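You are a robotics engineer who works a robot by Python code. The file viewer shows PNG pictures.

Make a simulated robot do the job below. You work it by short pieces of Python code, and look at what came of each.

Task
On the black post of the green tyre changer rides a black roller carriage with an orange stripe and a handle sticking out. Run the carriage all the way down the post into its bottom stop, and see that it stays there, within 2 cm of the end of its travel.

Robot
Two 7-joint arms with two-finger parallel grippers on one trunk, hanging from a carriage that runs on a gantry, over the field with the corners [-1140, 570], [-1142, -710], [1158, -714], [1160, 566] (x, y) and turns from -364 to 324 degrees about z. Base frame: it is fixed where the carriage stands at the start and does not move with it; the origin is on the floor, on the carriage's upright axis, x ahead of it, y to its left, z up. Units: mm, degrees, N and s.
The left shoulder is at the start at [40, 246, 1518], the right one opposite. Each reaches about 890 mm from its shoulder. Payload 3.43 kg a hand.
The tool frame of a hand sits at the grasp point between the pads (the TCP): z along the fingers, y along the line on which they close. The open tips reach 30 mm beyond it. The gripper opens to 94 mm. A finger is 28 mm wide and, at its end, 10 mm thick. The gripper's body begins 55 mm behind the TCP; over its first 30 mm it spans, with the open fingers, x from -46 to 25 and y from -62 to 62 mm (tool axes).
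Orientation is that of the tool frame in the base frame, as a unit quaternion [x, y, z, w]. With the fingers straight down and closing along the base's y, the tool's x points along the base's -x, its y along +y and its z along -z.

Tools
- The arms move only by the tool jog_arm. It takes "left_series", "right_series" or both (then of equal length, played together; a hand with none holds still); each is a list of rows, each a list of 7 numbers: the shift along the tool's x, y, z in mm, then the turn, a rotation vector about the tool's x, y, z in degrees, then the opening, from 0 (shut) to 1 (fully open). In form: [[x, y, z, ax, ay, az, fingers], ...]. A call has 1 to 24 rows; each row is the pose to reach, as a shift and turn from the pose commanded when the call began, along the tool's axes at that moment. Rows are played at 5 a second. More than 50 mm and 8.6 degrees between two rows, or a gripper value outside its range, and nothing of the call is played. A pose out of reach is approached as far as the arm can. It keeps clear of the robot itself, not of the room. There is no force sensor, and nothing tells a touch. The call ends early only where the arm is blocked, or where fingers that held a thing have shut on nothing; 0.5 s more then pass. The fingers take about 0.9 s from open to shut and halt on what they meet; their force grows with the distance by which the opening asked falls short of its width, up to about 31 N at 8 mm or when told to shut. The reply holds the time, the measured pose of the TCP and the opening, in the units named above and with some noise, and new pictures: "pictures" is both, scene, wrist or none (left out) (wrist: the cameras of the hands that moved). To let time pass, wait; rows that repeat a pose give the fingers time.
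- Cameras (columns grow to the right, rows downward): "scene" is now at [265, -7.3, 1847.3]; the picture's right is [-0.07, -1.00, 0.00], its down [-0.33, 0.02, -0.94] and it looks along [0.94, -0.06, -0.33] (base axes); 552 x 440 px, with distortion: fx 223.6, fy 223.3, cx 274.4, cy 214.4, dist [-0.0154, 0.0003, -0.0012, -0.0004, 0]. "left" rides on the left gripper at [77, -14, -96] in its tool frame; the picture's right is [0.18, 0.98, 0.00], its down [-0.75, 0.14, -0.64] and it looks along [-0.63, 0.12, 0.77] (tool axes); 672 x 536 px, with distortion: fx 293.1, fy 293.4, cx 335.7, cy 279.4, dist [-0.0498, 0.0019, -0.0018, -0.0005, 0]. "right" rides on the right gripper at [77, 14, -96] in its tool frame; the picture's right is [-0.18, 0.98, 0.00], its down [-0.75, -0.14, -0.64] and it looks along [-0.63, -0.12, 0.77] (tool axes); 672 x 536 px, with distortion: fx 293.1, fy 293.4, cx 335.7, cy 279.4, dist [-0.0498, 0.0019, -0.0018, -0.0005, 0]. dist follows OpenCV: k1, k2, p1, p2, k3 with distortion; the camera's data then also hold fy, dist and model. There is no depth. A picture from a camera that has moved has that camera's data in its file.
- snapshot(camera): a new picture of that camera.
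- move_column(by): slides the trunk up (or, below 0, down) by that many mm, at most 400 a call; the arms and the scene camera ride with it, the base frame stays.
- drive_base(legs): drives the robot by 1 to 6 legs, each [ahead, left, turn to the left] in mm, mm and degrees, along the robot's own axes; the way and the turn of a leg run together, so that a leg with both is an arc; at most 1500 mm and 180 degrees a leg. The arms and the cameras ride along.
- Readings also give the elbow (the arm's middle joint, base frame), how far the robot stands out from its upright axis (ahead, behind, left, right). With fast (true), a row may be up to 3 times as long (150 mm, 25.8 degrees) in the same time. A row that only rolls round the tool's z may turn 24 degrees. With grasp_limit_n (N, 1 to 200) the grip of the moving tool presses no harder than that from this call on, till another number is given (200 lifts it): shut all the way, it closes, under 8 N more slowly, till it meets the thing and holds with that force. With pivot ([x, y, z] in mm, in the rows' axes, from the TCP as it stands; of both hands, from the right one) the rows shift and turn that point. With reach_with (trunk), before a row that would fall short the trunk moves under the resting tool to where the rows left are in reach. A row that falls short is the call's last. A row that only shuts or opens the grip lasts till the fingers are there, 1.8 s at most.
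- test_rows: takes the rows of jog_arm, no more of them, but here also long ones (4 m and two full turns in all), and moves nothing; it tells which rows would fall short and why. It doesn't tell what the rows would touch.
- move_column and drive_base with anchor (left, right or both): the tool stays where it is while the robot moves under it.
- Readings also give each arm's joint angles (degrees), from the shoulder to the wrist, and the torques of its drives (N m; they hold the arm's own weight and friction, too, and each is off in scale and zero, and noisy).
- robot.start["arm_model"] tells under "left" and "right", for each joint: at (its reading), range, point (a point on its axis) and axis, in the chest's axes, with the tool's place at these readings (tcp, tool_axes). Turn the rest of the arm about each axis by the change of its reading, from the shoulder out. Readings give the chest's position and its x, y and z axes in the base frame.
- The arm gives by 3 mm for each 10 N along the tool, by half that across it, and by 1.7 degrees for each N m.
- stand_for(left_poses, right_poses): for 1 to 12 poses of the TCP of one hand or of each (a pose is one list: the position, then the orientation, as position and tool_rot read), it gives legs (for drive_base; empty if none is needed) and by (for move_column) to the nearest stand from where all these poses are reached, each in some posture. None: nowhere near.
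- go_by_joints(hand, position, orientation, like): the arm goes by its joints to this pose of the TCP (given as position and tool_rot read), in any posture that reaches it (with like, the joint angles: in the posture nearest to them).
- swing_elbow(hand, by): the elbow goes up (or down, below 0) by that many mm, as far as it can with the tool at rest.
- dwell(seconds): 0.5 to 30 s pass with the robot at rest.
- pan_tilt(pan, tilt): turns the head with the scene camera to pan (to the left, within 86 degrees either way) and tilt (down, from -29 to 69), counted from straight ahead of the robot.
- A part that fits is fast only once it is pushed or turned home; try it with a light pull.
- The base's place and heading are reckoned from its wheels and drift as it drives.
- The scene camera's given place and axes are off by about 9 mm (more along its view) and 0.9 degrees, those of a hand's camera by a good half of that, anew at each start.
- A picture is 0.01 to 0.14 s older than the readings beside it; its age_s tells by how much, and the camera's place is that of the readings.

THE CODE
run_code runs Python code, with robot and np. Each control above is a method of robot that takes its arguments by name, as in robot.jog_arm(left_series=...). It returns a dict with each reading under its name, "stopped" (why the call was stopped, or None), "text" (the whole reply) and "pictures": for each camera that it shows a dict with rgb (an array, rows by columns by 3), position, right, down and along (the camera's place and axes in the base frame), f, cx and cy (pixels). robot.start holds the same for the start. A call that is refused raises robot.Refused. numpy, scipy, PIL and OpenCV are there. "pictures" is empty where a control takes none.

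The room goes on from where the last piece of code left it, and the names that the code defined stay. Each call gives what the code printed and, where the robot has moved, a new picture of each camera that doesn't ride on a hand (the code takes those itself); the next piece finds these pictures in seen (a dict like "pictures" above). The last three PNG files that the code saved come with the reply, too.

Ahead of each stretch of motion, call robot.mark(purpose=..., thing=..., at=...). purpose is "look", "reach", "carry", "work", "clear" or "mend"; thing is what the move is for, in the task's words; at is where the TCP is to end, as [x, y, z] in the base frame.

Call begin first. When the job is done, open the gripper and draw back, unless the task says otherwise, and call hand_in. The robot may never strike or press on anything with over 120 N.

Request:
begin()

```text
The code runs in /workdir/runs/start0.
time: 0.0
left_position: [521.3, 433.5, 1552.5]
left_tool_rot: [0.0, 1.0, 0.0, 0.001]
left_opening: 94.0
left_joint angles: [141.2, 0.0, 126.4, 68.2, 83.7, 59.5, -143.9]
left_joint torques: [17.02, -5.39, -4.52, -6.31, 0.23, 0.03, 0.15]
left_elbow: [266.1, 271.2, 1772.3]
right_position: [429.6, -446.9, 1560.4]
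right_tool_rot: [0.0, 1.0, 0.001, 0.0]
right_opening: 94.1
right_joint angles: [-11.6, 146.7, 13.4, 90.9, -81.6, 54.9, 108.6]
right_joint torques: [13.92, 13.25, 5.77, -6.59, 0.19, -0.06, 0.02]
right_elbow: [130.5, -425.3, 1793.5]
trunk travel left (down, up): [-671.0, 110.0]
robot x, y, heading: [-2.5, -1.0, 0.2]
stands out: [575.0, 94.0, 535.0, 509.0]
chest position: [0.2, 0.3, 1519.2]
chest axes: [[1.0, 0.0, 0.0], [0.0, 1.0, 0.0], [0.0, 0.0, 1.0]]
head pan, tilt: [-3.9, 19.4]
at 0 s; pictures: scene
```

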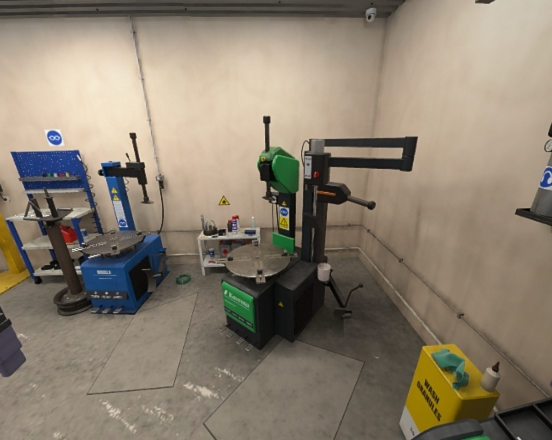

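```python
import numpy as np, cv2
from PIL import Image
s=robot.start
for k,v in s.items():
    if k not in('pictures',): print(k,':',v)
p=s['pictures']['scene']
print({k:v for k,v in p.items() if k!='rgb'})
im=Image.fromarray(p['rgb']).crop((200,100,440,360)).resize((960,1040),Image.LANCZOS);im.save('a.png')
for c in ('left','right'):
    r=robot.snapshot(camera=c)
    Image.fromarray(r['pictures'][c]['rgb']).save(c+'.png')
```

```text
stopped : None
text : time: 0.0
left_position: [521.3, 433.5, 1552.5]
left_tool_rot: [0.0, 1.0, 0.0, 0.001]
left_opening: 94.0
left_joint angles: [141.2, 0.0, 126.4, 68.2, 83.7, 59.5, -143.9]
left_joint torques: [17.02, -5.39, -4.52, -6.31, 0.23, 0.03, 0.15]
left_elbow: [266.1, 271.2, 1772.3]
right_position: [429.6, -446.9, 1560.4]
right_tool_rot: [0.0, 1.0, 0.001, 0.0]
right_opening: 94.1
right_joint angles: [-11.6, 146.7, 13.4, 90.9, -81.6, 54.9, 108.6]
right_joint torques: [13.92, 13.25, 5.77, -6.59, 0.19, -0.06, 0.02]
right_elbow: [130.5, -425.3, 1793.5]
trunk travel left (down, up): [-671.0, 110.0]
robot x, y, heading: [-2.5, -1.0, 0.2]
stands out: [575.0, 94.0, 535.0, 509.0]
chest position: [0.2, 0.3, 1519.2]
chest axes: [[1.0, 0.0, 0.0], [0.0, 1.0, 0.0], [0.0, 0.0, 1.0]]
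head pan, tilt: [-3.9, 19.4]
time : 0.0
left_position : [521.3, 433.5, 1552.5]
left_tool_rot : [0.0, 1.0, 0.0, 0.001]
left_opening : 94.0
left_joint angles : [141.2, 0.0, 126.4, 68.2, 83.7, 59.5, -143.9]
left_joint torques : [17.02, -5.39, -4.52, -6.31, 0.23, 0.03, 0.15]
left_elbow : [266.1, 271.2, 1772.3]
right_position : [429.6, -446.9, 1560.4]
right_tool_rot : [0.0, 1.0, 0.001, 0.0]
right_opening : 94.1
right_joint angles : [-11.6, 146.7, 13.4, 90.9, -81.6, 54.9, 108.6]
right_joint torques : [13.92, 13.25, 5.77, -6.59, 0.19, -0.06, 0.02]
right_elbow : [130.5, -425.3, 1793.5]
trunk travel left (down, up) : [-671.0, 110.0]
robot x, y, heading : [-2.5, -1.0, 0.2]
stands out : [575.0, 94.0, 535.0, 509.0]
chest position : [0.2, 0.3, 1519.2]
chest axes : [[1.0, 0.0, 0.0], [0.0, 1.0, 0.0], [0.0, 0.0, 1.0]]
head pan, tilt : [-3.9, 19.4]
arm_model : {'left': {'at': [141.22, 0.02, 126.45, 68.18, 83.66, 59.54, -143.9], 'range': [[-66.0, 170.0], [-23.0, 147.0], [-147.0, 147.0], [2.0, 144.0], [-84.0, 84.0], [-115.0, 115.0], [-172.0, 172.0]], 'point': [[40.0, 173.2, 0.0], [40.0, 246.2, 0.0], [103.7, 246.2, 79.3], [266.7, 271.4, 252.5], [467.0, 473.5, 263.6], [521.5, 433.8, 224.0], [521.5, 433.8, 169.0]], 'axis': [[0.0, -1.0, 0.0], [-0.7795, 0.0, 0.6263], [-0.6263, -0.0003, -0.7795], [-0.6272, 0.5941, 0.5037], [-0.4094, 0.2987, -0.8621], [0.5892, 0.808, 0.0001], [-0.0002, 0.0, 1.0]], 'slides': [False, False, False, False, False, False, False], 'tcp': [521.5, 433.8, 34.0], 'tool_axes': [[-1.0, 0.0, -0.0002], [0.0, 1.0, 0.0], [0.0002, 0.0, -1.0]]}, 'right': {'at': [-11.61, 146.68, 13.38, 90.87, -81.56, 54.86, 108.61], 'range': [[-66.0, 170.0], [-23.0, 147.0], [-147.0, 147.0], [2.0, 144.0], [-84.0, 84.0], [-115.0, 115.0], [-172.0, 172.0]], 'point': [[40.0, -173.2, 0.0], [40.0, -246.2,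 0.0], [57.1, -302.0, 83.2], [127.6, -426.3, 275.1], [409.5, -386.3, 277.0], [429.9, -446.8, 231.9], [430.0, -446.7, 176.9]], 'axis': [[0.0, -1.0, 0.0], [-0.9795, 0.0, 0.2013], [0.1682, -0.5494, 0.8185], [-0.1191, 0.8129, 0.5701], [0.183, -0.5464, 0.8173], [0.9478, 0.3189, 0.001], [0.0007, 0.001, -1.0]], 'slides': [False, False, False, False, False, False, False], 'tcp': [430.0, -446.6, 41.9], 'tool_axes': [[-1.0, 0.0002, -0.0007], [0.0002, 1.0, 0.001], [0.0007, 0.001, -1.0]]}}
{'position': array([ 265. ,   -7.3, 1847.3]), 'right': array([-0.0689, -0.9976,  0.    ]), 'down': array([-0.3316,  0.0229, -0.9431]), 'along': array([ 0.9409, -0.0649, -0.3324]), 'f': 223.6, 'cx': 274.4, 'cy': 214.4, 'fy': 223.3, 'dist': array([-0.0154,  0.0003, -0.0012, -0.0004,  0.    ]), 'model': 'radial', 'age_s': 0.04}
at 0 s; pictures: a.png, left.png, right.png
```

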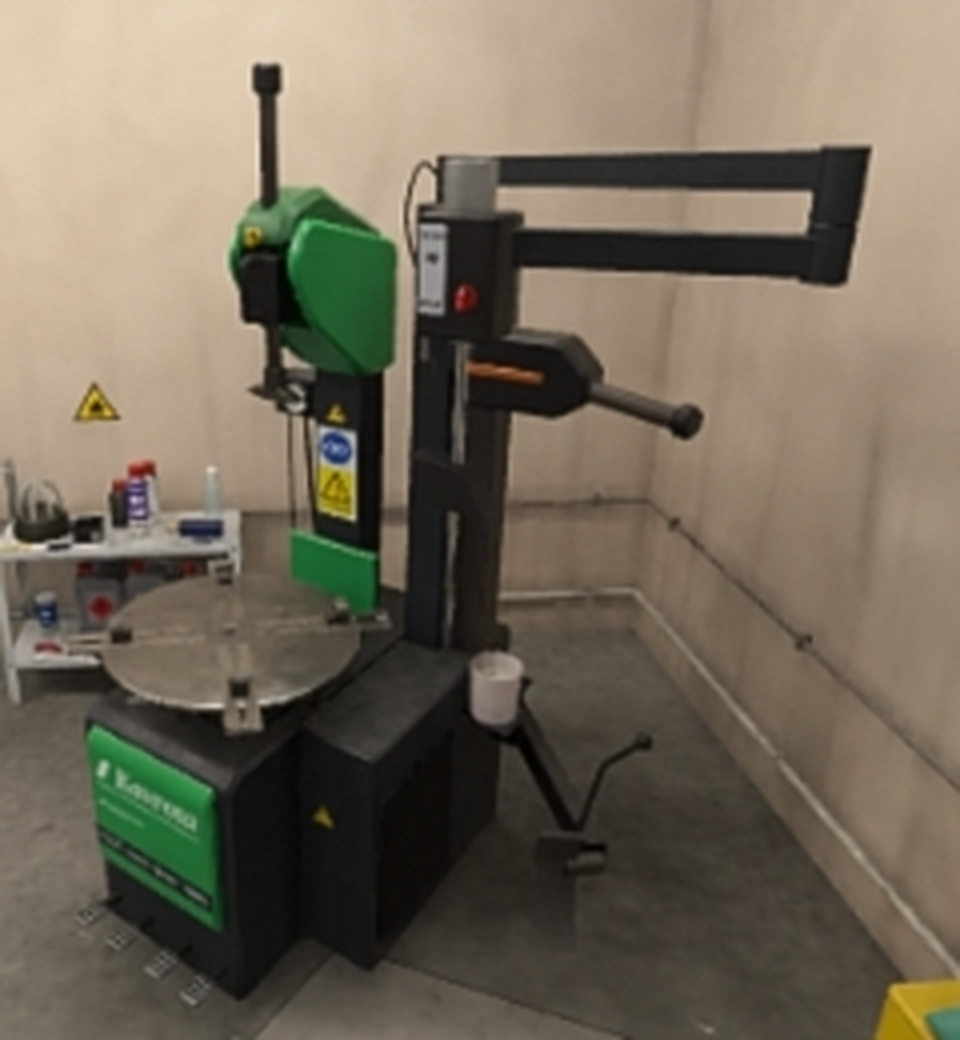

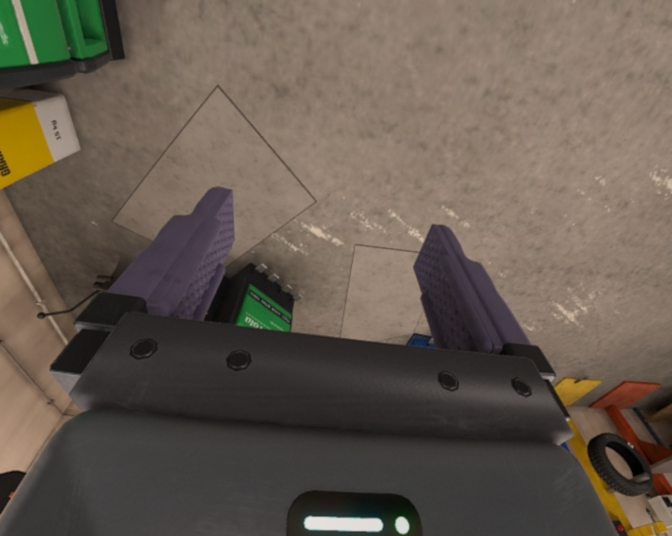

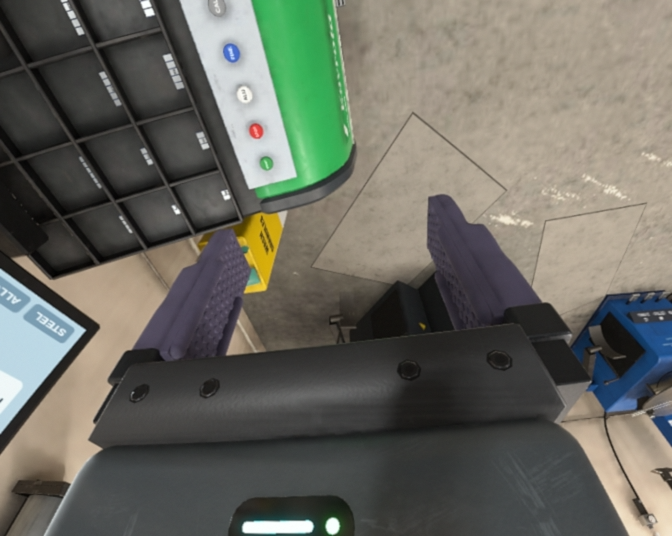

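```python
from scipy.spatial.transform import Rotation as R
np.set_printoptions(precision=3,suppress=True)
def ray(p,u,v):
    K=np.array([[p['f'],0,p['cx']],[0,p.get('fy',p['f']),p['cy']],[0,0,1]])
    x,y=cv2.undistortPoints(np.array([[[u,v]]],float),K,np.array(p['dist'],float))[0,0]
    d=x*p['right']+y*p['down']+p['along']
    return np.array(p['position'],float),d/np.linalg.norm(d)
def onz(p,u,v,z=0):
    o,d=ray(p,u,v);return o+d*(z-o[2])/d[2]
def proj(p,X):
    K=np.array([[p['f'],0,p['cx']],[0,p.get('fy',p['f']),p['cy']],[0,0,1]])
    d=np.atleast_2d(X)-p['position']
    c=np.stack([d@p['right'],d@p['down'],d@p['along']],1)
    return cv2.projectPoints(c,np.zeros(3),np.zeros(3),K,np.array(p['dist'],float))[0][:,0]
def tri(*obs):
    A=np.zeros((3,3));b=np.zeros(3);rs=[]
    for p,u,v in obs:
        o,d=ray(p,u,v);M=np.eye(3)-np.outer(d,d);A+=M;b+=M@o;rs.append((o,M))
    X=np.linalg.solve(A,b)
    return X,[round(float(np.linalg.norm(M@(X-o))),1) for o,M in rs]
def crop(p,box,k,name,gamma=1):
    a=p['rgb']
    if gamma!=1:a=(255*(a/255.)**gamma).astype(np.uint8)
    Image.fromarray(a).crop(box).resize(((box[2]-box[0])*k,(box[3]-box[1])*k),Image.BICUBIC).save(name)
S0=s['pictures']['scene']
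for n,(u,v) in dict(front=(259.5,349.5),side=(293,342),back=(323.5,305),left=(227,325),plate1=(364,362),plate2=(204,423),wallcorner=(359,257),wall=(425,345),ybox=(400,424)).items():
    print(n,onz(S0,u,v))
o,d=ray(S0,371.5,205)
for x in (1600,1800,2000,2200,2400):print(o+d*(x-o[0])/d[0])
crop(S0,(276,0,552,440),3,'a.png')
```

```text
front [1777.979   25.005    0.   ]
side [1835.702 -293.043    0.   ]
back [2301.581 -717.591    0.   ]
left [2084.361  358.841    0.   ]
plate1 [1589.801 -877.912    0.   ]
plate2 [1237.171  407.341    0.   ]
wallcorner [ 3329.08  -1588.955    -0.   ]
wall [ 1706.205 -1524.359     0.   ]
ybox [1133.999 -926.224    0.   ]
[1600.    -729.852 1424.644]
[1800.    -838.099 1361.325]
[2000.    -946.346 1298.006]
[ 2200.    -1054.594  1234.686]
[ 2400.    -1162.841  1171.367]
at 0 s; pictures: a.png
```

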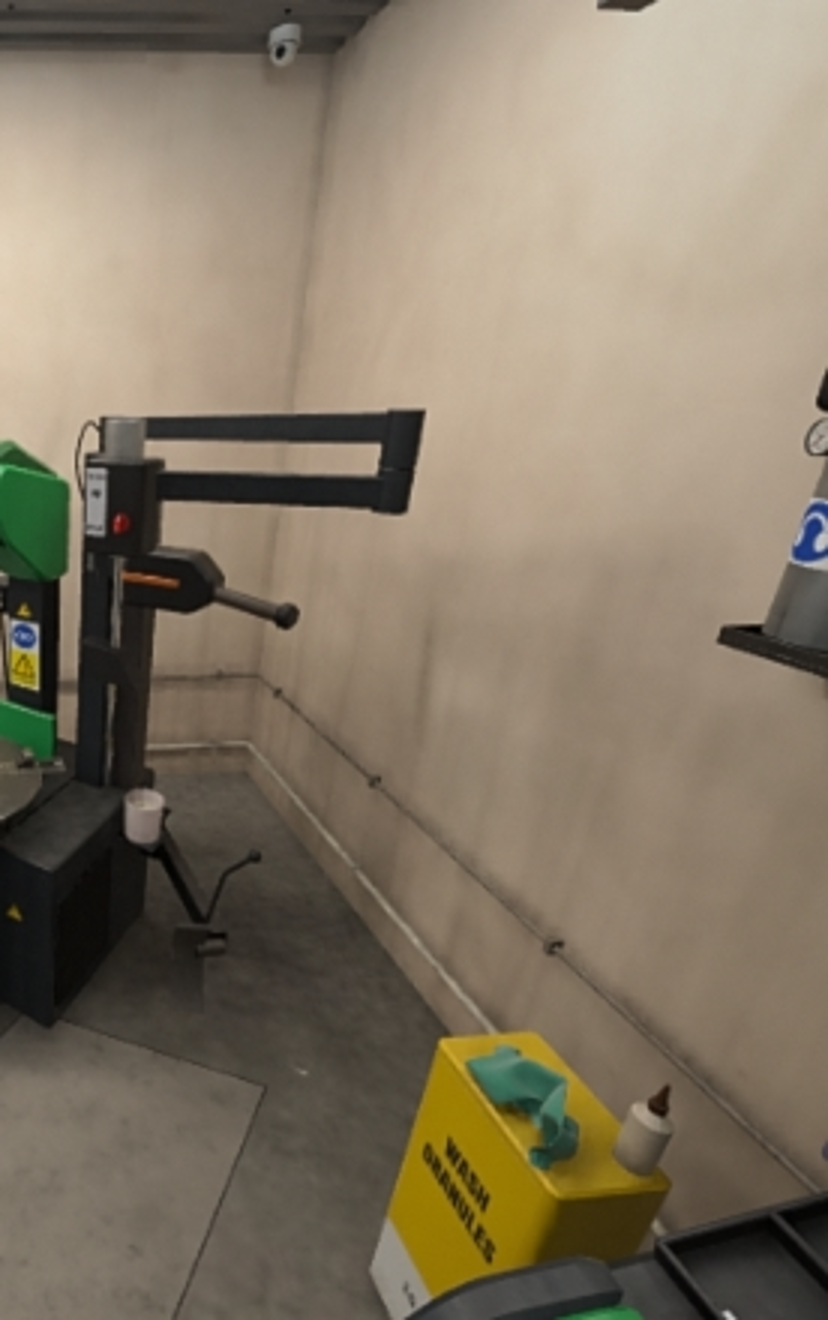

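```python
R0=robot.snapshot(camera='right')['pictures']['right']
L0=robot.snapshot(camera='left')['pictures']['left']
robot.mark(purpose='look',thing='way to the green tyre changer',at=s['right_position'])
r=robot.pan_tilt(pan=-35,tilt=20)
S1=r['pictures']['scene']
crop(S1,(0,0,552,440),2,'a.png')
```

```text
at 1 s; pictures: scene, a.png
```

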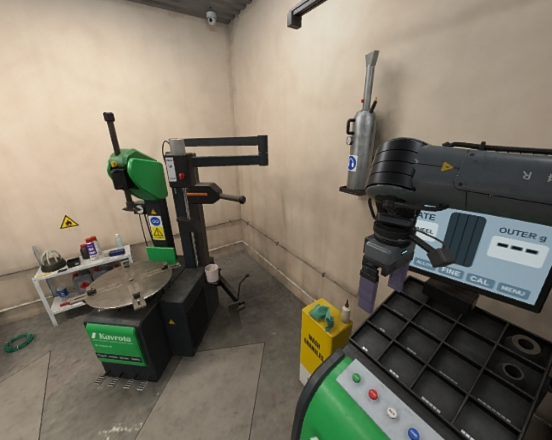

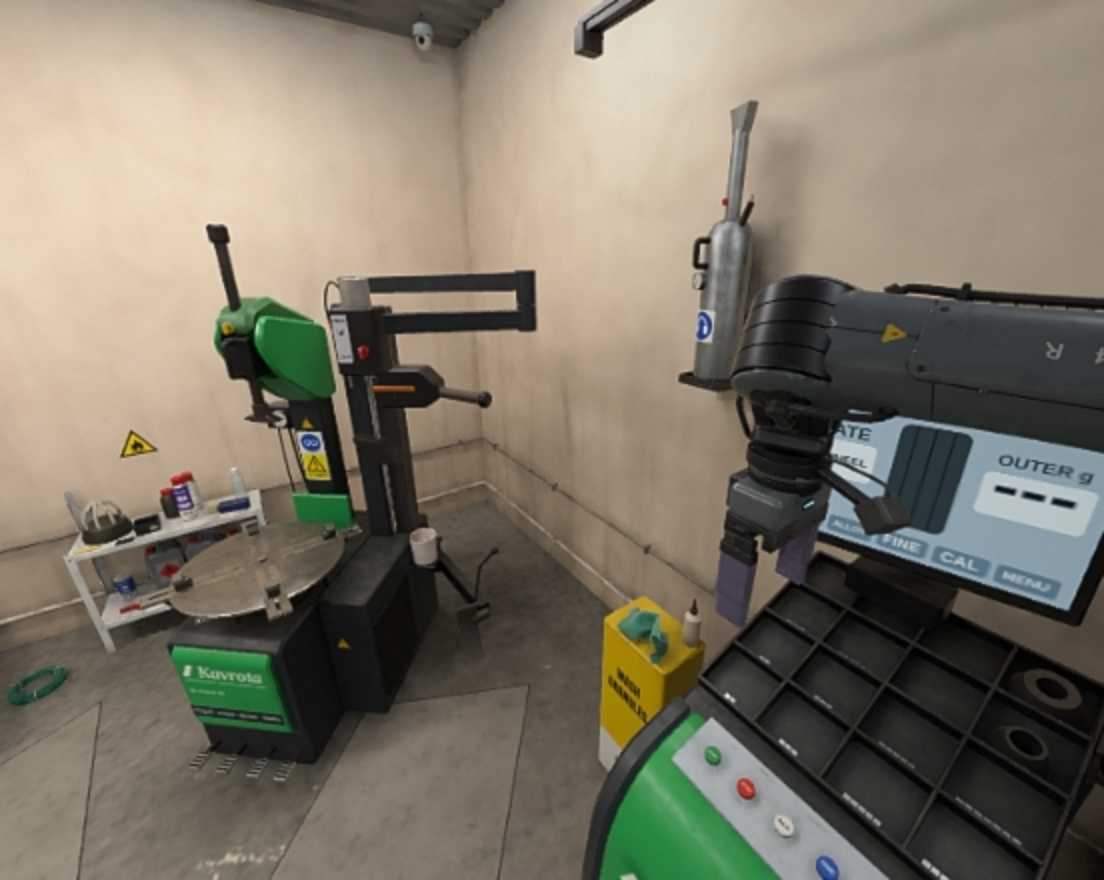

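```python
print(S1['position'])
print('green btn',tri((S1,356,377.5),(R0,266,163)))
print('tray corner',tri((S1,350,340),(R0,243,220)))
print('tray corner far',tri((S1,409,276),(R0,51,278)))
o,d=ray(R0,100,327)
for t in (300,400,500,600,700):print(o+d*t,proj(S1,o+d*t))
print('shelf',tri((S1,339,188),(R0,68,485)))
print('knob',tri((S1,242.5,199.5),(S0,371.2,204.7)))
print('ybox top',tri((S1,322,298),(R0,267,291)))
```

```text
[ 246.1  -60.4 1846.2]
green btn (array([ 528.896, -617.077, 1016.777]), [3.4, 3.4])
tray corner (array([ 624.992, -696.782, 1060.635]), [6.4, 6.4])
tray corner far (array([ 559.473, -956.111, 1295.291]), [0.6, 0.6])
[ 491.723 -651.52  1505.393] [[396.448 262.357]]
[ 537.93  -724.626 1455.19 ] [[391.137 262.352]]
[ 584.138 -797.733 1404.988] [[387.032 262.347]]
[ 630.345 -870.84  1354.786] [[383.764 262.342]]
[ 676.553 -943.946 1304.583] [[381.101 262.338]]
shelf (array([ 2281.959, -2651.553,  1117.237]), [26.4, 26.4])
knob (array([1735.025, -803.169, 1375.924]), [8.0, 8.0])
ybox top (array([ 743.122, -653.054, 1198.019]), [5.8, 5.8])
at 1 s; pictures: none, as the robot has not moved
```

```python
robot.mark(purpose='reach',thing='handle of the roller carriage',at=[1190,-660,1560])
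r=robot.drive_base(legs=[[900,0,-15]])
print(r['text'])
S2=r['pictures']['scene']
print(S2['position'],proj(S2,np.array([1800,-838,1361.])))
crop(S2,(130,100,400,400),4,'a.png',0.7)
```

```text
time: 6.1
left_position: [1501.3, 178.9, 1551.2]
left_tool_rot: [0.125, 0.992, 0.0, 0.0]
left_opening: 94.0
left_joint angles: [141.2, 0.0, 126.5, 68.2, 83.7, 59.6, -143.9]
left_joint torques: [17.8, -6.31, -4.32, -6.02, 0.06, -0.08, 0.07]
left_elbow: [1212.7, 82.4, 1770.4]
right_position: [1194.4, -650.7, 1559.9]
right_tool_rot: [0.125, 0.992, 0.001, 0.0]
right_opening: 94.1
right_joint angles: [-11.6, 146.7, 13.4, 90.9, -81.6, 54.9, 108.6]
right_joint torques: [14.44, 12.61, 5.84, -6.5, 0.23, -0.12, 0.07]
right_elbow: [906.2, -555.0, 1790.6]
trunk travel left (down, up): [-671.0, 110.0]
robot x, y, heading: [889.5, -116.3, -14.4]
stands out: [575.0, 94.0, 535.0, 509.0]
chest position: [888.2, -112.2, 1517.5]
chest axes: [[0.9685, -0.2488, -0.0002], [0.2488, 0.9685, 0.0], [0.0002, -0.0001, 1.0]]
head pan, tilt: [-35.0, 20.0]
[1111.8 -231.6 1846.1] [[246.185 246.076]]
at 6 s; pictures: scene, a.png
```

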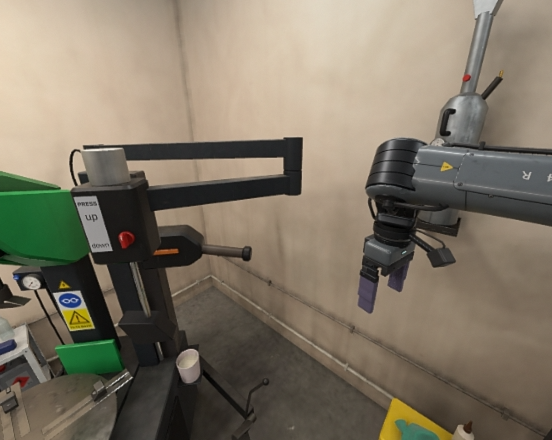

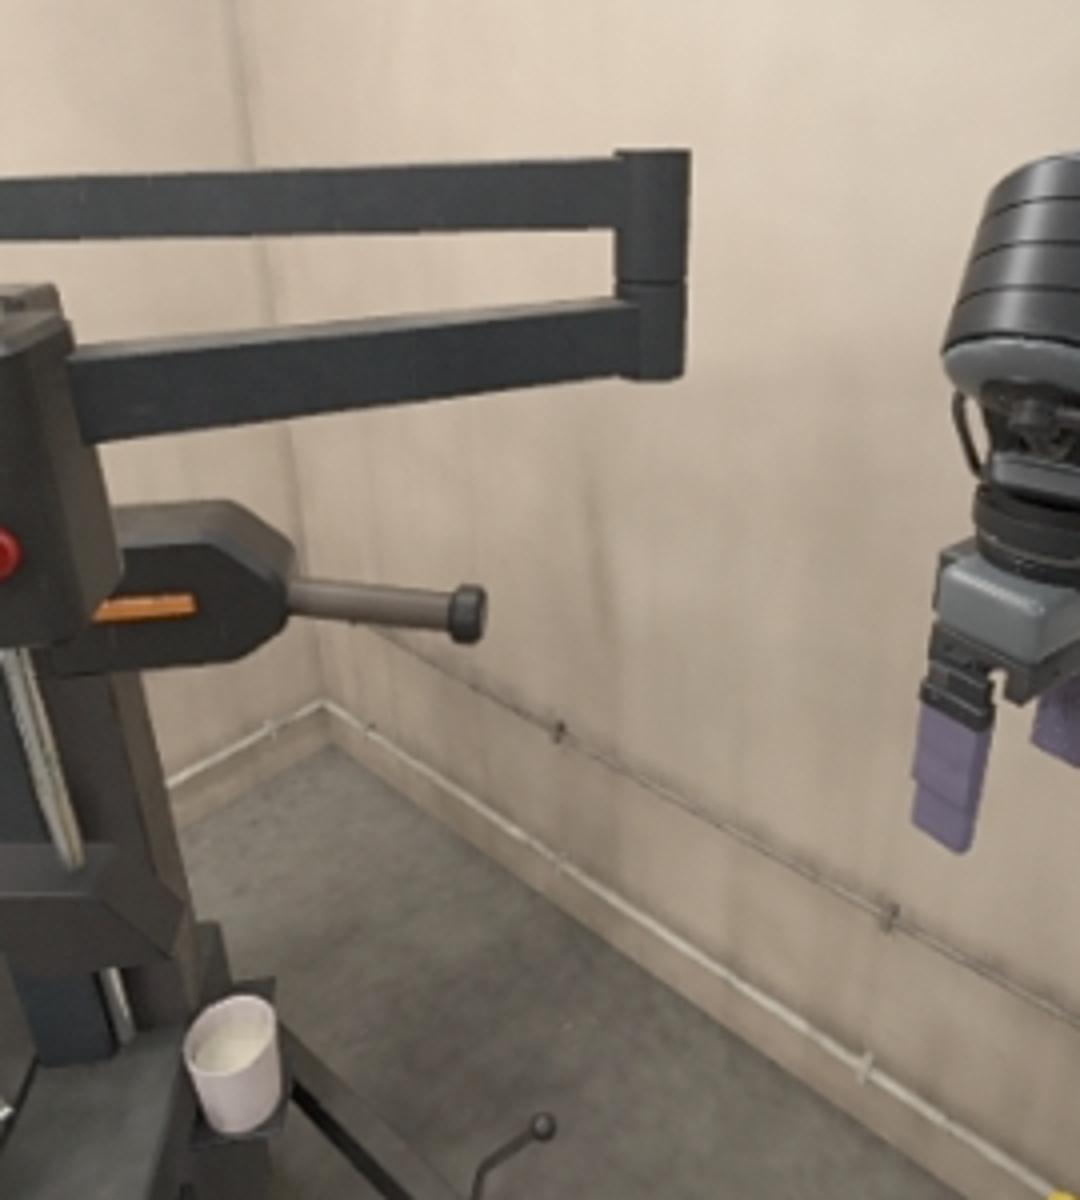

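```python
def c0(x,y):return (S0,200+x/4-.5,100+y/4-.5)
def c2(x,y):return (S2,130+x/4-.5,100+y/4-.5)
print('knob',tri(c0(686,421),c2(468,613)))
print('root',tri(c0(594,392),c2(290,596)))
print('stripe end',tri(c0(543,379),c2(194,604)))
print('pot top',tri(c0(497,664),c2(231,1033)))
print('elbow top',tri(c0(847,148),c2(655,151)))
print('elbow bot',tri(c0(826,283),c2(652,376)))
print('red',tri(c0(465,297),(S2,126,239)))
print('lever knob',tri(c0(644,741),c2(543,1126)))
print('cyl top',tri(c0(471,160),(S2,102,149)))
crop(S2,(40,130,260,420),4,'a.png',0.55)
crop(S0,(290,130,390,300),7,'b.png',0.55)
```

```text
knob (array([1736.535, -791.247, 1378.33 ]), [9.6, 9.6])
root (array([1873.637, -671.34 , 1398.591]), [10.8, 10.8])
stripe end (array([1878.578, -572.424, 1426.616]), [8.9, 8.9])
pot top (array([2020.367, -580.864,  713.824]), [5.5, 5.5])
elbow top (array([1611.475, -920.126, 1838.606]), [6.7, 6.7])
elbow bot (array([1600.265, -915.088, 1637.046]), [10.5, 10.5])
red (array([1659.412, -361.141, 1621.26 ]), [3.9, 3.9])
lever knob (array([1569.431, -714.613,  828.805]), [7.7, 7.7])
cyl top (array([1424.303, -301.927, 1829.841]), [0.1, 0.1])
at 6 s; pictures: a.png, b.png
```

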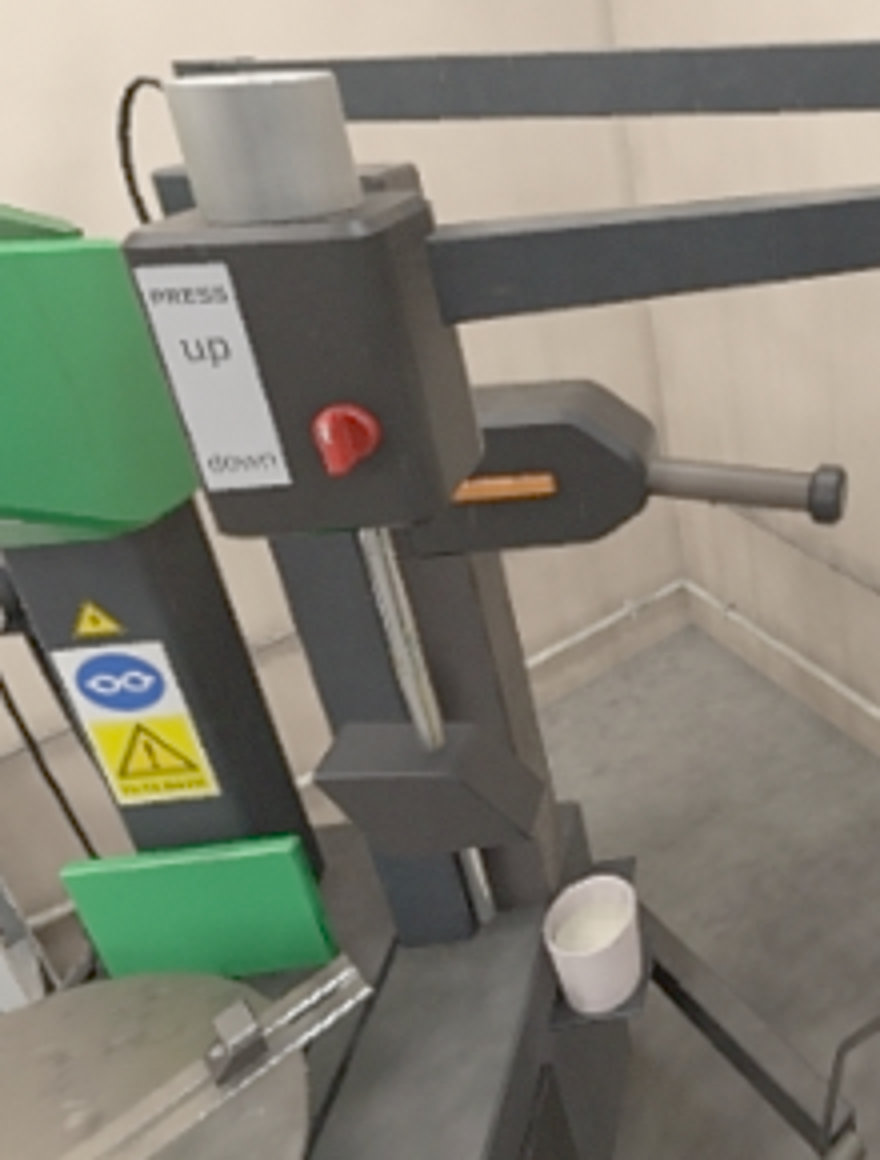

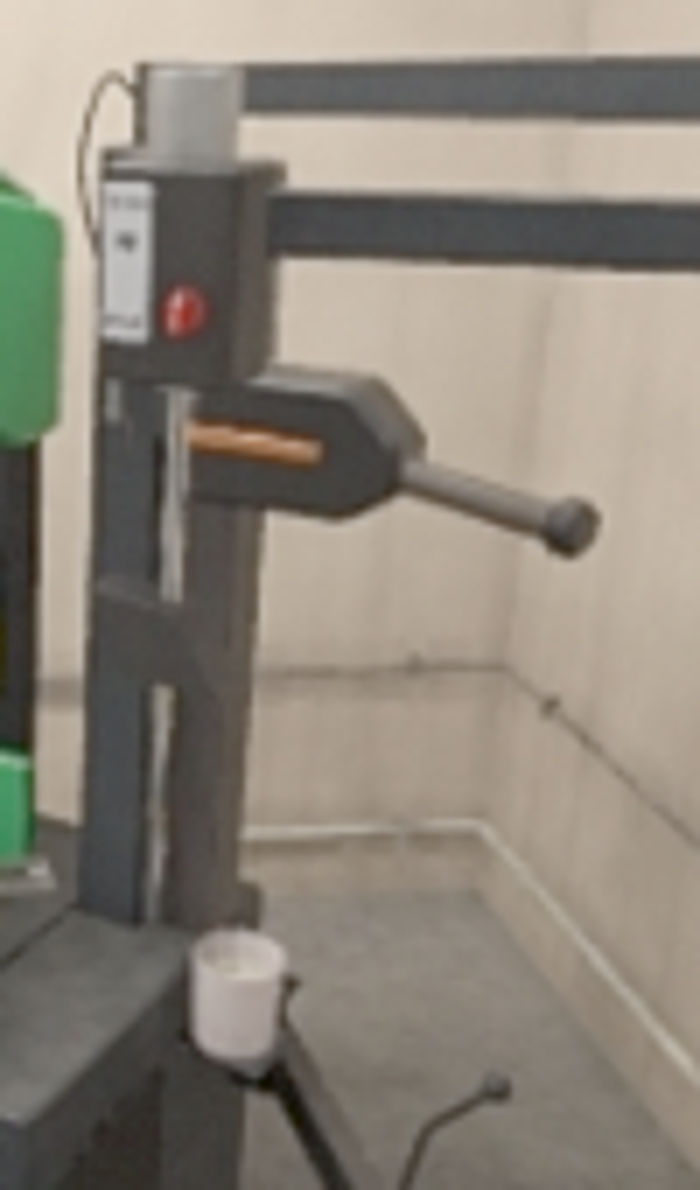

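```python
robot.mark(purpose='reach',thing='handle of the roller carriage',at=[1194,-651,1240])
r=robot.move_column(by=-320)
print(r['text'])
S3=robot.snapshot(camera='scene')['pictures']['scene']
print(S3['position'])
crop(S3,(40,30,320,230),4,'a.png',0.6)
crop(S3,(40,190,320,400),4,'b.png',0.5)
```

```text
time: 10.6
left_position: [1502.1, 179.4, 1232.8]
left_tool_rot: [0.125, 0.992, 0.0, 0.0]
left_opening: 94.0
left_joint angles: [141.3, 0.0, 126.5, 68.3, 83.5, 59.6, -144.1]
left_joint torques: [16.5, -5.71, -4.48, -6.14, 0.14, -0.1, 0.09]
left_elbow: [1214.1, 87.0, 1452.5]
right_position: [1194.1, -651.4, 1240.1]
right_tool_rot: [0.125, 0.992, 0.001, 0.0]
right_opening: 94.1
right_joint angles: [-11.5, 146.6, 13.4, 91.0, -81.5, 54.8, 108.7]
right_joint torques: [13.52, 12.68, 5.96, -6.42, 0.25, -0.12, 0.08]
right_elbow: [904.5, -554.8, 1476.1]
trunk travel left (down, up): [-351.0, 430.0]
robot x, y, heading: [889.7, -116.3, -14.4]
stands out: [575.0, 94.0, 535.0, 509.0]
chest position: [888.7, -112.2, 1197.8]
chest axes: [[0.9685, -0.2489, 0.0], [0.2489, 0.9685, 0.0], [0.0, 0.0, 1.0]]
head pan, tilt: [-35.0, 20.0]
[1112.2 -231.6 1526.6]
at 11 s; pictures: scene, a.png, b.png
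```

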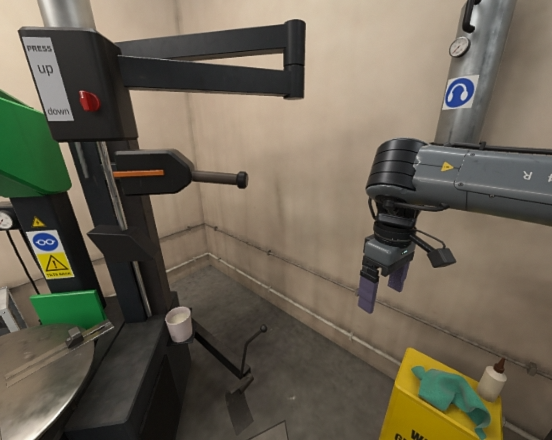

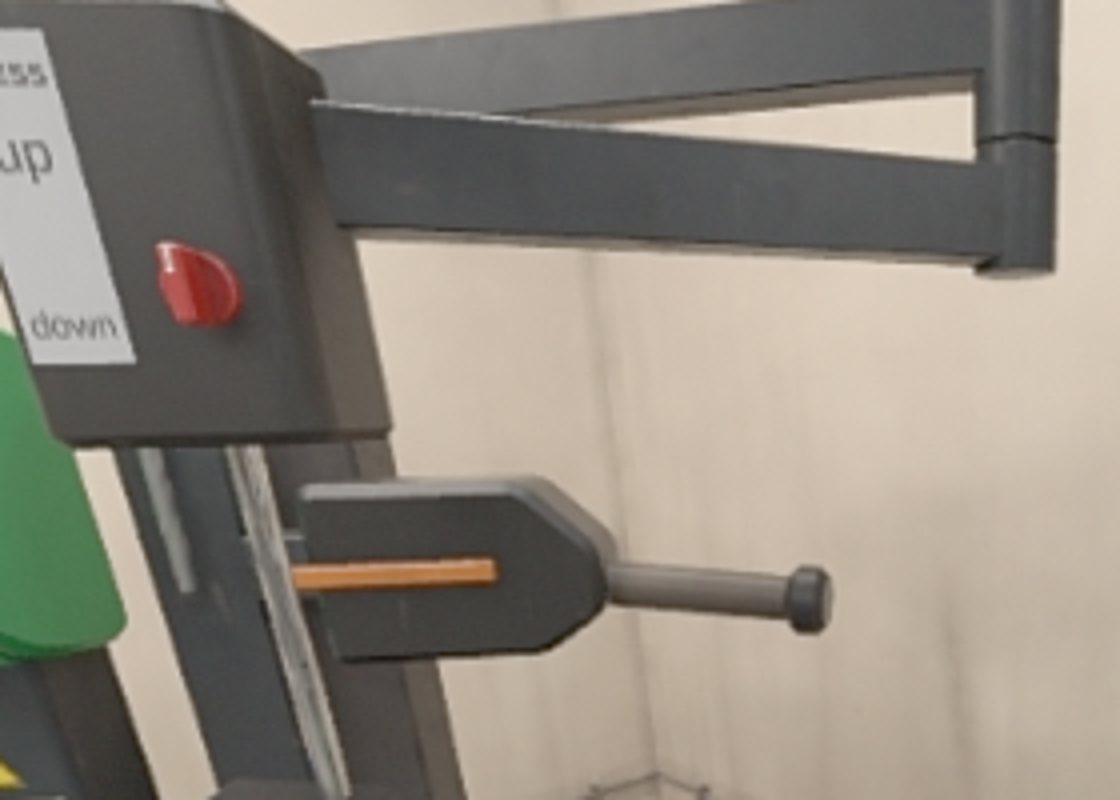

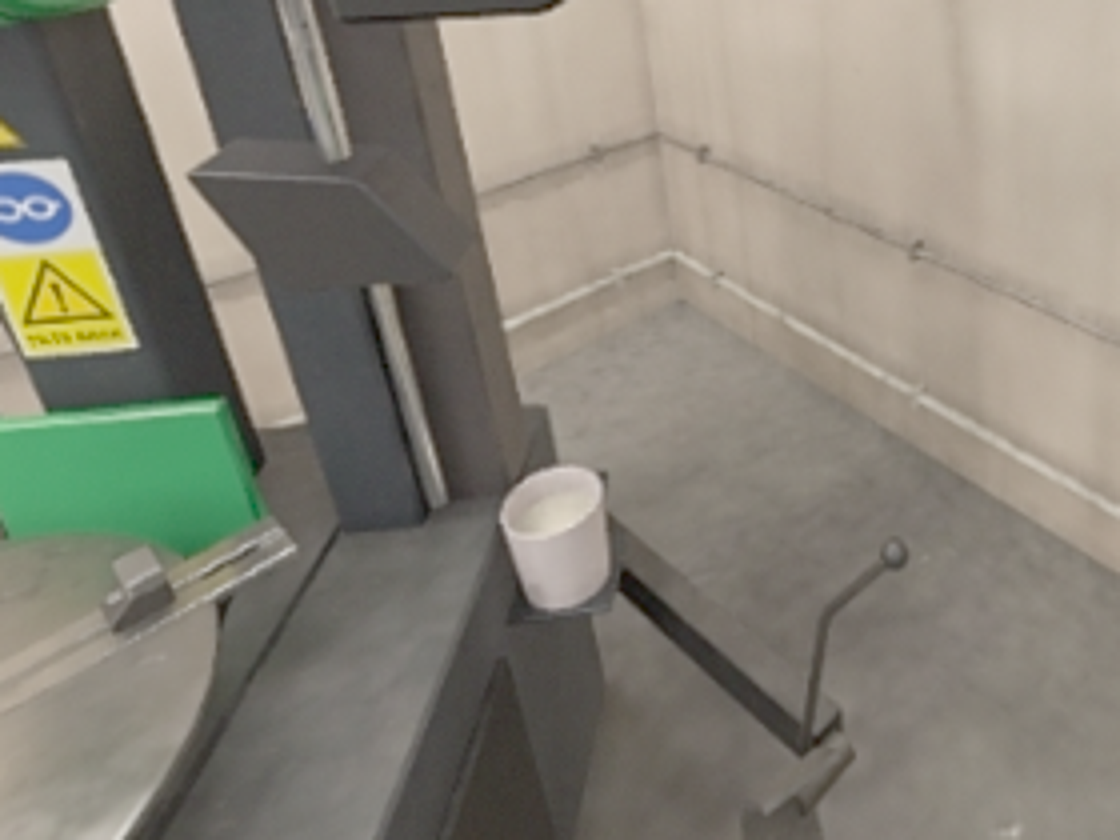

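```python
def c2b(x,y):return (S2,40+x/4-.5,130+y/4-.5)
def c3a(x,y):return (S3,40+x/4-.5,30+y/4-.5)
def c3b(x,y):return (S3,40+x/4-.5,190+y/4-.5)
P={}
for n,o in dict(knob=(c2(468,613),c3a(809,599)),root=(c2(290,596),c3a(609,583)),neck=(c2(449,611),c3a(788,597)),
  stripe=(c2(194,604),c3a(496,570)),pot=(c2(231,1033),c3b(552,501)),elbowbot=(c2(683,376),c3a(1055,269)),
  red=(c2b(347,436),c3a(200,285)),lever=(c2(543,1126),c3b(894,552)),blockL=(c2b(315,777),c3b(192,176)),blockR=(c2b(530,836),c3b(453,274)),
  rodtop=(c2b(433,748),c3b(338,159)),boxcorner=(c2b(412,524),c3a(322,437)),armL=(c2b(443,322),c3a(340,226)),postfoot=(c2b(474,936),c3b(424,523)),postfootL=(c2b(400,944),c3b(342,529)),
  carbot=(c2b(590,541),c3a(545,651)),cartop=(c2b(567,424),c3a(522,494))).items():
    P[n]=tri(*o);print(n,P[n])
print('dia',41/4/223.6*((P['neck'][0]-S3['position'])@S3['along']))
```

```text
knob (array([1755.601, -795.67 , 1360.969]), [2.3, 2.3])
root (array([1911.372, -679.147, 1374.158]), [2.0, 2.0])
neck (array([1771.935, -783.453, 1362.632]), [2.1, 2.1])
stripe (array([1933.129, -584.211, 1396.274]), [2.3, 2.3])
pot (array([2078.759, -593.88 ,  643.747]), [3.0, 3.0])
elbowbot (array([1560.584, -900.165, 1636.591]), [1.5, 1.5])
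red (array([1737.583, -373.404, 1591.439]), [2.4, 2.4])
lever (array([1584.416, -717.616,  801.312]), [2.4, 2.4])
blockL (array([1844.673, -318.181, 1274.479]), [2.1, 2.1])
blockR (array([1747.999, -432.747, 1185.21 ]), [2.2, 2.2])
rodtop (array([1808.535, -394.192, 1272.001]), [1.8, 1.8])
boxcorner (array([1733.691, -405.065, 1515.474]), [5.4, 5.4])
armL (array([1786.43 , -461.505, 1635.602]), [1.6, 1.6])
postfoot (array([2178.672, -471.725,  633.027]), [2.1, 2.1])
postfootL (array([2237.457, -397.638,  640.268]), [1.9, 1.9])
carbot (array([1930.752, -613.464, 1316.193]), [0.1, 0.1])
cartop (array([1918.886, -606.149, 1461.318]), [2.6, 2.6])
dia 39.10795846288462
at 11 s; pictures: none, as the robot has not moved
```

```python
from scipy.spatial.transform import Slerp
from scipy.optimize import least_squares
M=robot.start['arm_model']['right']
def fk(q):
    Rm=np.eye(3);t=np.zeros(3);pts=[]
    for i in range(7):
        p=np.array(M['point'][i]);a=np.array(M['axis'][i]);a=a/np.linalg.norm(a)
        pts.append(Rm@p+t)
        Ri=R.from_rotvec(a*np.radians(q[i]-M['at'][i])).as_matrix()
        t=t+Rm@(p-Ri@p);Rm=Rm@Ri
    return Rm@np.array(M['tcp'])+t,Rm@np.array(M['tool_axes']).T,np.array(pts)
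lo,hi=np.array(M['range']).T
def ik(p,Rt,q0):
    def f(q):
        a,b,_=fk(q);return np.r_[a-p,300*R.from_matrix(Rt.T@b).as_rotvec(),0.02*(q-q0)]
    s_=least_squares(f,np.clip(q0,lo+.1,hi-.1),bounds=(lo,hi));return s_.x,np.linalg.norm(s_.fun[:6])
def toolR(h,pitch=0):
    h=np.radians(h);pt=np.radians(pitch)
    z=np.array([np.cos(h)*np.cos(pt),np.sin(h)*np.cos(pt),-np.sin(pt)]);x=np.array([np.sin(h),-np.cos(h),0]);return R.from_matrix(np.c_[x,np.cross(z,x),z])
def rows_to(p0,R0_,poses,op):
    out=[]
    for i,(p,Rr) in enumerate(poses):
        out.append([*map(float,R0_.inv().apply(np.array(p)-p0)),*map(float,(R0_.inv()*Rr).as_rotvec(degrees=True)),float(op if np.isscalar(op) else op[i])])
    return out
G=np.array([1828,-741,1367.]);RG=toolR(-42);zg=RG.as_matrix()[:,2]
base=np.array([1120,-350,1198.]);Rb=R.from_euler('z',-8,degrees=True)
q=np.array(r['right_joint angles']);p0,Rs,_=fk(q)
p1=Rb.inv().apply(G-130*zg-base);R1=Rb.inv()*RG
sl=Slerp([0,1],R.concatenate([R.from_matrix(Rs),R1]))
path=[(p0+(p1-p0)*t,sl(t)) for t in np.linspace(0,1,9)[1:]]+[(Rb.inv().apply(G-[0,0,dz]-base),R1) for dz in (0,100,200,300,400,500)]
for p,Rr in path:
    q,e=ik(p,Rr.as_matrix(),q);pts=Rb.apply(fk(q)[2])+base
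    print(q.round(),round(e,1),pts[3].round(),pts[4].round(),pts[5].round())
Rn=R.from_euler('z',-14.4,degrees=True);bn=np.array(r['chest position'])
rows=rows_to(np.array(r['right_position']),R.from_quat(r['right_tool_rot']),[(Rn.apply(p)+bn,Rn*Rr) for p,Rr in path],1)
print(robot.test_rows(right_series=rows)['text'])
```

```text
[-14. 147.  25.  93. -84.  43. 112.] 0.8 [1198. -785. 1474.] [1477. -733. 1487.] [1499. -792. 1441.]
[-16. 147.  33.  97. -84.  31. 115.] 12.8 [1205. -783. 1473.] [1473. -685. 1486.] [1503. -741. 1440.]
[-18. 147.  40. 101. -84.  18. 116.] 28.6 [1215. -781. 1471.] [1468. -650. 1480.] [1505. -700. 1433.]
[-21. 147.  45. 103. -84.   6. 114.] 45.4 [1228. -781. 1467.] [1466. -625. 1471.] [1507. -671. 1423.]
[-25. 147.  51. 104. -84.  -7. 110.] 60.3 [1245. -782. 1459.] [1470. -608. 1462.] [1513. -649. 1412.]
[-31. 147.  57. 103. -84. -21. 103.] 70.5 [1268. -784. 1446.] [1482. -595. 1453.] [1526. -631. 1399.]
[-40. 147.  65. 100. -84. -38.  92.] 72.9 [1302. -786. 1421.] [1503. -586. 1442.] [1548. -613. 1384.]
[-66. 147.  96.  92. -84. -71.  66.] 60.7 [1374. -794. 1324.] [1549. -592. 1423.] [1589. -584. 1357.]
[-66. 147.  88.  76. -54. -66.  40.] 24.2 [1376. -795. 1320.] [1610. -656. 1405.] [1669. -634. 1360.]
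[-66. 147.  74.  82. -55. -66.  56.] 23.7 [1379. -796. 1312.] [1620. -645. 1326.] [1670. -635. 1267.]
[-66. 147.  59.  87. -48. -67.  66.] 39.7 [1380. -799. 1305.] [1616. -653. 1242.] [1658. -647. 1177.]
[-66. 147.  45.  92. -35. -68.  68.] 70.8 [1379. -803. 1298.] [1598. -675. 1168.] [1636. -668. 1100.]
[-66. 147.  34.  96. -22. -67.  68.] 116.2 [1378. -806. 1294.] [1571. -701. 1114.] [1607. -689. 1045.]
[-66. 147.  26.  99. -14. -64.  68.] 174.0 [1376. -809. 1291.] [1547. -722. 1080.] [1579. -707. 1011.]
right hand would fall short: row 2, 3, 4, 5, 6, 7, 8, 9, 10, 11, 12, 13, 14 (row 2: joint 2, 5 at its end (1 is at the shoulder); short by 44.0 mm and 12.0 degrees; another posture of the arm reaches the last pose; with reach_with the robot looks for a place from which the rows are in reach)
at 11 s; pictures: scene
```

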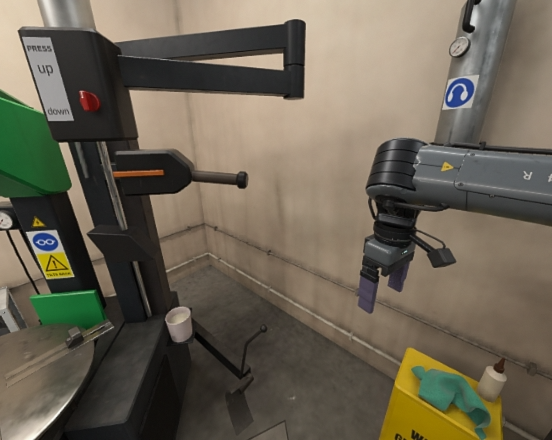

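```python
qs=np.array(r['right_joint angles'])
mid=(lo+hi)/2;half=(hi-lo)/2
def ik2(p,Rt,q0,w=0.02):
    def f(q):
        a,b,_=fk(q);return np.r_[a-p,300*R.from_matrix(Rt.T@b).as_rotvec(),w*(q-q0),1.5*((q-mid)/half)**5]
    s_=least_squares(f,np.clip(q0,lo+.1,hi-.1),bounds=(lo,hi),max_nfev=60);return s_.x,np.linalg.norm(s_.fun[:6])
for bx,by,h in [(1120,-350,-8),(1130,-400,-25),(1130,-500,-20)]:
  base=np.array([bx,by,1198.]);Rb=R.from_euler('z',h,degrees=True)
  print('==',bx,by,h,'left hand',Rb.apply([521,433,34])+base)
  for pitch in (0,20):
    RG=toolR(-42,pitch);zg=RG.as_matrix()[:,2]
    for q0 in ([40,60,0,90,0,0,0],[90,60,60,90,0,0,0],[100,40,90,90,-40,0,100],[30,10,0,90,0,0,90]):
        q=np.array(q0,float);out=[]
        for X in [G-130*zg]+[G-[0,0,dz] for dz in (0,150,300,450)]:
            q,e=ik2(Rb.inv().apply(X-base),(Rb.inv()*RG).as_matrix(),q);out.append((q,e))
        print(pitch,out[0][0].round(),out[-1][0].round(),'err',round(max(e for _,e in out),1),'margin',round(min(np.minimum(q-lo,hi-q).min() for q,_ in out)))
```

```text
== 1120 -350 -8 left hand [1696.192    6.277 1232.   ]
0 [  87.   30.  -55.   99.  -23. -102.  -10.] [  77.   24. -120.   62.   19.  -77.   18.] err 0.0 margin 13
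0 [  67.  -20.  -15.   90.   82.  -31. -154.] [ 37.   0. -26.  53.  54. -11. -79.] err 0.1 margin 2
0 [152. -23. 147.  83.   8.  -0. 124.] [ 78. -23. 147.  45. -54.  -9. 151.] err 172.4 margin 0
0 [  84.   24.  -45.   96.  -50. -104.    7.] [  80.   23. -123.   64.    3.  -78.   34.] err 0.0 margin 11
20 [  86.   14.  -33.   85.  -17. -110.  -34.] [ 62.  30. -80.  69.  13. -70.  -7.] err 0.0 margin 5
20 [  86.   13.  -30.   84.  -25. -111.  -29.] [ 63.  30. -82.  70.   8. -71.  -1.] err 0.0 margin 4
20 [149. -23. 147.  58.  14.  45. 135.] [ 91. -23. 147.  55. -28.  -0. 149.] err 98.9 margin 0
20 [  85.    9.  -24.   82.  -40. -112.  -19.] [ 67.  31. -86.  70.  -2. -71.  10.] err 0.0 margin 3
== 1130 -400 -25 left hand [1785.18  -227.753 1232.   ]
0 [ 94.   4. -65.  82. -17. -96.  -8.] [  70.   -8. -116.   34.   16.  -65.   15.] err 0.0 margin 15
0 [  77.  -23.  -44.   66.   84.  -53. -123.] [  61.  -13. -101.   22.   37.  -53.  -12.] err 11.9 margin 0
0 [124. -23. 124.   2.  39.  53. 172.] [ 58. -23.  83.   2. -35.  36. 172.] err 166.8 margin 0
0 [ 95.   0. -58.  77. -52. -96.  19.] [  73.   -9. -120.   36.    5.  -66.   27.] err 0.0 margin 14
20 [  94.   -9.  -40.   66.  -17. -102.  -27.] [ 66.  -2. -86.  45.   8. -63.  -4.] err 0.0 margin 13
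20 [  94.  -10.  -38.   65.  -25. -102.  -21.] [ 68.  -2. -88.  46.   5. -63.   0.] err 0.0 margin 13
20 [128. -23. 142.   2.  46.  68. 172.] [ 68. -23. 101.   2.  -9.  35. 172.] err 78.5 margin 0
20 [  96.  -12.  -32.   60.  -49. -102.   -2.] [ 70.  -2. -92.  46.  -4. -63.  11.] err 0.0 margin 11
== 1130 -500 -20 left hand [1767.675 -271.306 1232.   ]
0 [  96.   -3.  -67.   79.  -17. -105.   -7.] [  71.  -10. -117.   40.    9.  -77.   21.] err 0.0 margin 10
0 [  95.   -4.  -65.   79.  -23. -105.   -2.] [  72.  -10. -117.   40.    6.  -77.   24.] err 0.0 margin 10
0 [127. -23. 133.   2.  43.  61. 172.] [ 55. -23.  77.   2. -40.  41. 172.] err 200.0 margin 0
0 [  94.   -7.  -58.   76.  -43. -107.   12.] [  73.  -11. -118.   40.   -2.  -77.   32.] err 0.0 margin 8
20 [  97.  -14.  -45.   64.  -12. -108.  -25.] [ 67.  -4. -90.  50.   6. -74.   2.] err 0.0 margin 7
20 [  96.  -14.  -43.   63.  -19. -109.  -20.] [ 68.  -4. -90.  50.   2. -74.   6.] err 0.0 margin 6
20 [130. -23. 147.   2.  47.  73. 172.] [ 67. -23. 101.   2. -12.  37. 172.] err 121.3 margin 0
20 [  97.  -17.  -37.   60.  -36. -109.   -7.] [ 70.  -4. -92.  50.  -7. -74.  16.] err 0.0 margin 6
at 11 s; pictures: none, as the robot has not moved
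```

```python
print('mount head',tri((S0,266,198),(S2,10,301),(S1,133,209)))
print('green',tri(c0(292,262),(S1,130,170)))
Rn=R.from_euler('z',-14.4,degrees=True);bn=np.array(r['chest position'])
step=Rn.apply([270,-20,0]);base=bn+step;print(base,np.array(r['left_position'])+step)
RG=toolR(-42);zg=RG.as_matrix()[:,2]
for q0 in ([60,40,-20,80,0,-60,0],[80,30,-55,80,-20,-70,0],[80,30,-55,80,-50,-60,40],[95,30,-85,80,-20,-70,20],[60,0,0,80,60,-20,-80]):
    q=np.array(q0,float);print('--')
    for X in [G-130*zg]+[G-[0,0,dz] for dz in (0,150,300,450,520)]:
        q,e=ik2(Rn.inv().apply(X-base),(Rn.inv()*RG).as_matrix(),q);pts=Rn.apply(fk(q)[2])+base
        print(q.round(),round(e,1),pts[3].round(),pts[4].round())
```

```text
mount head (array([2219.659,  -87.496, 1301.245]), [25.5, 10.1, 15.5])
green (array([2442.583, -142.56 , 1572.017]), [10.2, 10.2])
[1145.244 -198.718 1197.8  ] [1758.644   92.882 1232.8  ]
--
[ 81.  39. -49.  98. -17. -85. -19.] 0.0 [1343. -706. 1177.] [1535. -577. 1342.]
[ 90.  34. -60.  69.  -8. -63. -23.] 0.0 [1366. -684. 1214.] [1618. -638. 1340.]
[ 81.  40. -75.  76.   9. -62. -19.] 0.0 [1341. -706. 1163.] [1616. -638. 1194.]
[ 73.  38. -89.  70.  28. -58. -17.] 0.0 [1344. -693. 1116.] [1614. -633. 1047.]
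[ 63.  26. -96.  48.  37. -48. -10.] 0.0 [1364. -636. 1049.] [1610. -622.  907.]
[  58.   15. -100.   25.   34.  -41.    2.] 0.0 [1380. -573. 1014.] [1609. -613.  849.]
--
[ 83.  39. -49.  97. -29. -84.  -8.] 0.0 [1344. -706. 1185.] [1533. -579. 1356.]
[ 93.  35. -65.  69. -13. -62. -15.] 0.0 [1362. -687. 1228.] [1615. -639. 1349.]
[ 85.  41. -80.  76.   4. -62. -11.] 0.0 [1339. -709. 1180.] [1614. -640. 1204.]
[ 77.  38. -95.  71.  24. -59. -10.] 0.0 [1346. -696. 1133.] [1613. -636. 1055.]
[  65.   27. -101.   49.   34.  -51.   -4.] 0.0 [1367. -641. 1061.] [1610. -626.  913.]
[  59.   16. -104.   27.   32.  -44.    6.] 0.0 [1381. -578. 1019.] [1609. -616.  853.]
--
[ 92.  38. -54.  93. -60. -81.  23.] 0.0 [1348. -701. 1224.] [1534. -572. 1397.]
[103.  36. -80.  67. -26. -59.   6.] 0.0 [1352. -688. 1271.] [1612. -636. 1374.]
[ 96.  41. -94.  76.  -9. -62.   9.] 0.0 [1338. -710. 1223.] [1614. -640. 1228.]
[  87.   38. -109.   72.   12.  -62.    9.] 0.0 [1352. -697. 1173.] [1614. -640. 1078.]
[  72.   27. -113.   51.   26.  -56.   11.] 0.0 [1376. -646. 1087.] [1612. -633.  929.]
[  62.   17. -112.   30.   28.  -48.   15.] 0.0 [1384. -588. 1031.] [1610. -621.  862.]
--
[ 86.  39. -50.  96. -44. -83.   6.] 0.0 [1346. -704. 1200.] [1532. -578. 1375.]
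[ 98.  36. -71.  68. -19. -61.  -5.] 0.0 [1357. -689. 1248.] [1613. -639. 1361.]
[ 90.  42. -87.  77.  -2. -62.  -1.] 0.0 [1338. -711. 1200.] [1614. -641. 1215.]
[  82.   38. -102.   71.   19.  -61.   -1.] 0.0 [1348. -698. 1153.] [1613. -639. 1066.]
[  69.   27. -108.   50.   31.  -54.    3.] 0.0 [1371. -644. 1074.] [1610. -630.  921.]
[  60.   17. -108.   28.   30.  -46.   11.] 0.0 [1382. -584. 1025.] [1609. -619.  857.]
--
[  66.   -0.  -19.   91.   72.  -54. -138.] 0.0 [1438. -515. 1089.] [1588. -461. 1325.]
[  73.    1.   -7.   64.   41.  -43. -113.] 0.0 [1445. -532. 1131.] [1659. -560. 1318.]
[  55.    4.   -9.   73.   38.  -36. -103.] 0.0 [1403. -537. 1027.] [1647. -564. 1172.]
[ 42.   5. -11.  69.  35. -23. -92.] 0.0 [1359. -534.  969.] [1634. -565. 1036.]
[ 39.   4. -13.  49.  35.  -4. -80.] 0.0 [1350. -521.  955.] [1628. -562.  912.]
[ 46.  -0.  -6.  26.  33.  13. -76.] 0.0 [1380. -507.  983.] [1633. -560.  864.]
at 11 s; pictures: none, as the robot has not moved
```

```python
pre=G-130*zg
robot.mark(purpose='reach',thing='handle of the roller carriage',at=pre.tolist())
r=robot.go_by_joints(hand='right',position=(pre-step).tolist(),orientation=RG.as_quat().tolist(),like=[83,39,-49,97,-29,-84,-8])
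print(r['text'])
W1=robot.snapshot(camera='right')['pictures']['right']
Image.fromarray(W1['rgb']).save('w.png')
print(proj(W1,np.array([P[k][0] for k in('knob','root','stripe')])))
```

```text
time: 16.0
left_position: [1502.1, 179.6, 1232.3]
left_tool_rot: [0.125, 0.992, 0.0, 0.0]
left_opening: 94.0
left_joint angles: [141.1, 0.0, 126.2, 68.0, 84.2, 59.4, -143.5]
left_joint torques: [17.41, -4.98, -4.12, -6.1, 0.18, -0.03, 0.09]
left_elbow: [1211.2, 86.6, 1449.1]
right_position: [1474.0, -567.4, 1368.1]
right_tool_rot: [0.286, -0.646, 0.648, -0.285]
right_opening: 94.1
right_joint angles: [125.1, 35.9, -100.2, 90.1, -74.8, -59.4, 65.8]
right_joint torques: [21.41, -2.54, 9.56, -3.94, 0.85, -0.78, -0.04]
right_elbow: [1059.0, -587.9, 1362.1]
trunk travel left (down, up): [-351.0, 430.0]
robot x, y, heading: [889.7, -116.3, -14.4]
stands out: [715.0, 94.0, 536.0, 496.0]
chest position: [890.1, -113.0, 1197.7]
chest axes: [[0.9685, -0.2489, 0.0], [0.2489, 0.9685, 0.0001], [0.0, -0.0001, 1.0]]
head pan, tilt: [-35.0, 20.0]
[[342.832 125.087]
 [352.43  228.795]
 [348.734 279.718]]
at 16 s; pictures: scene, w.png
```

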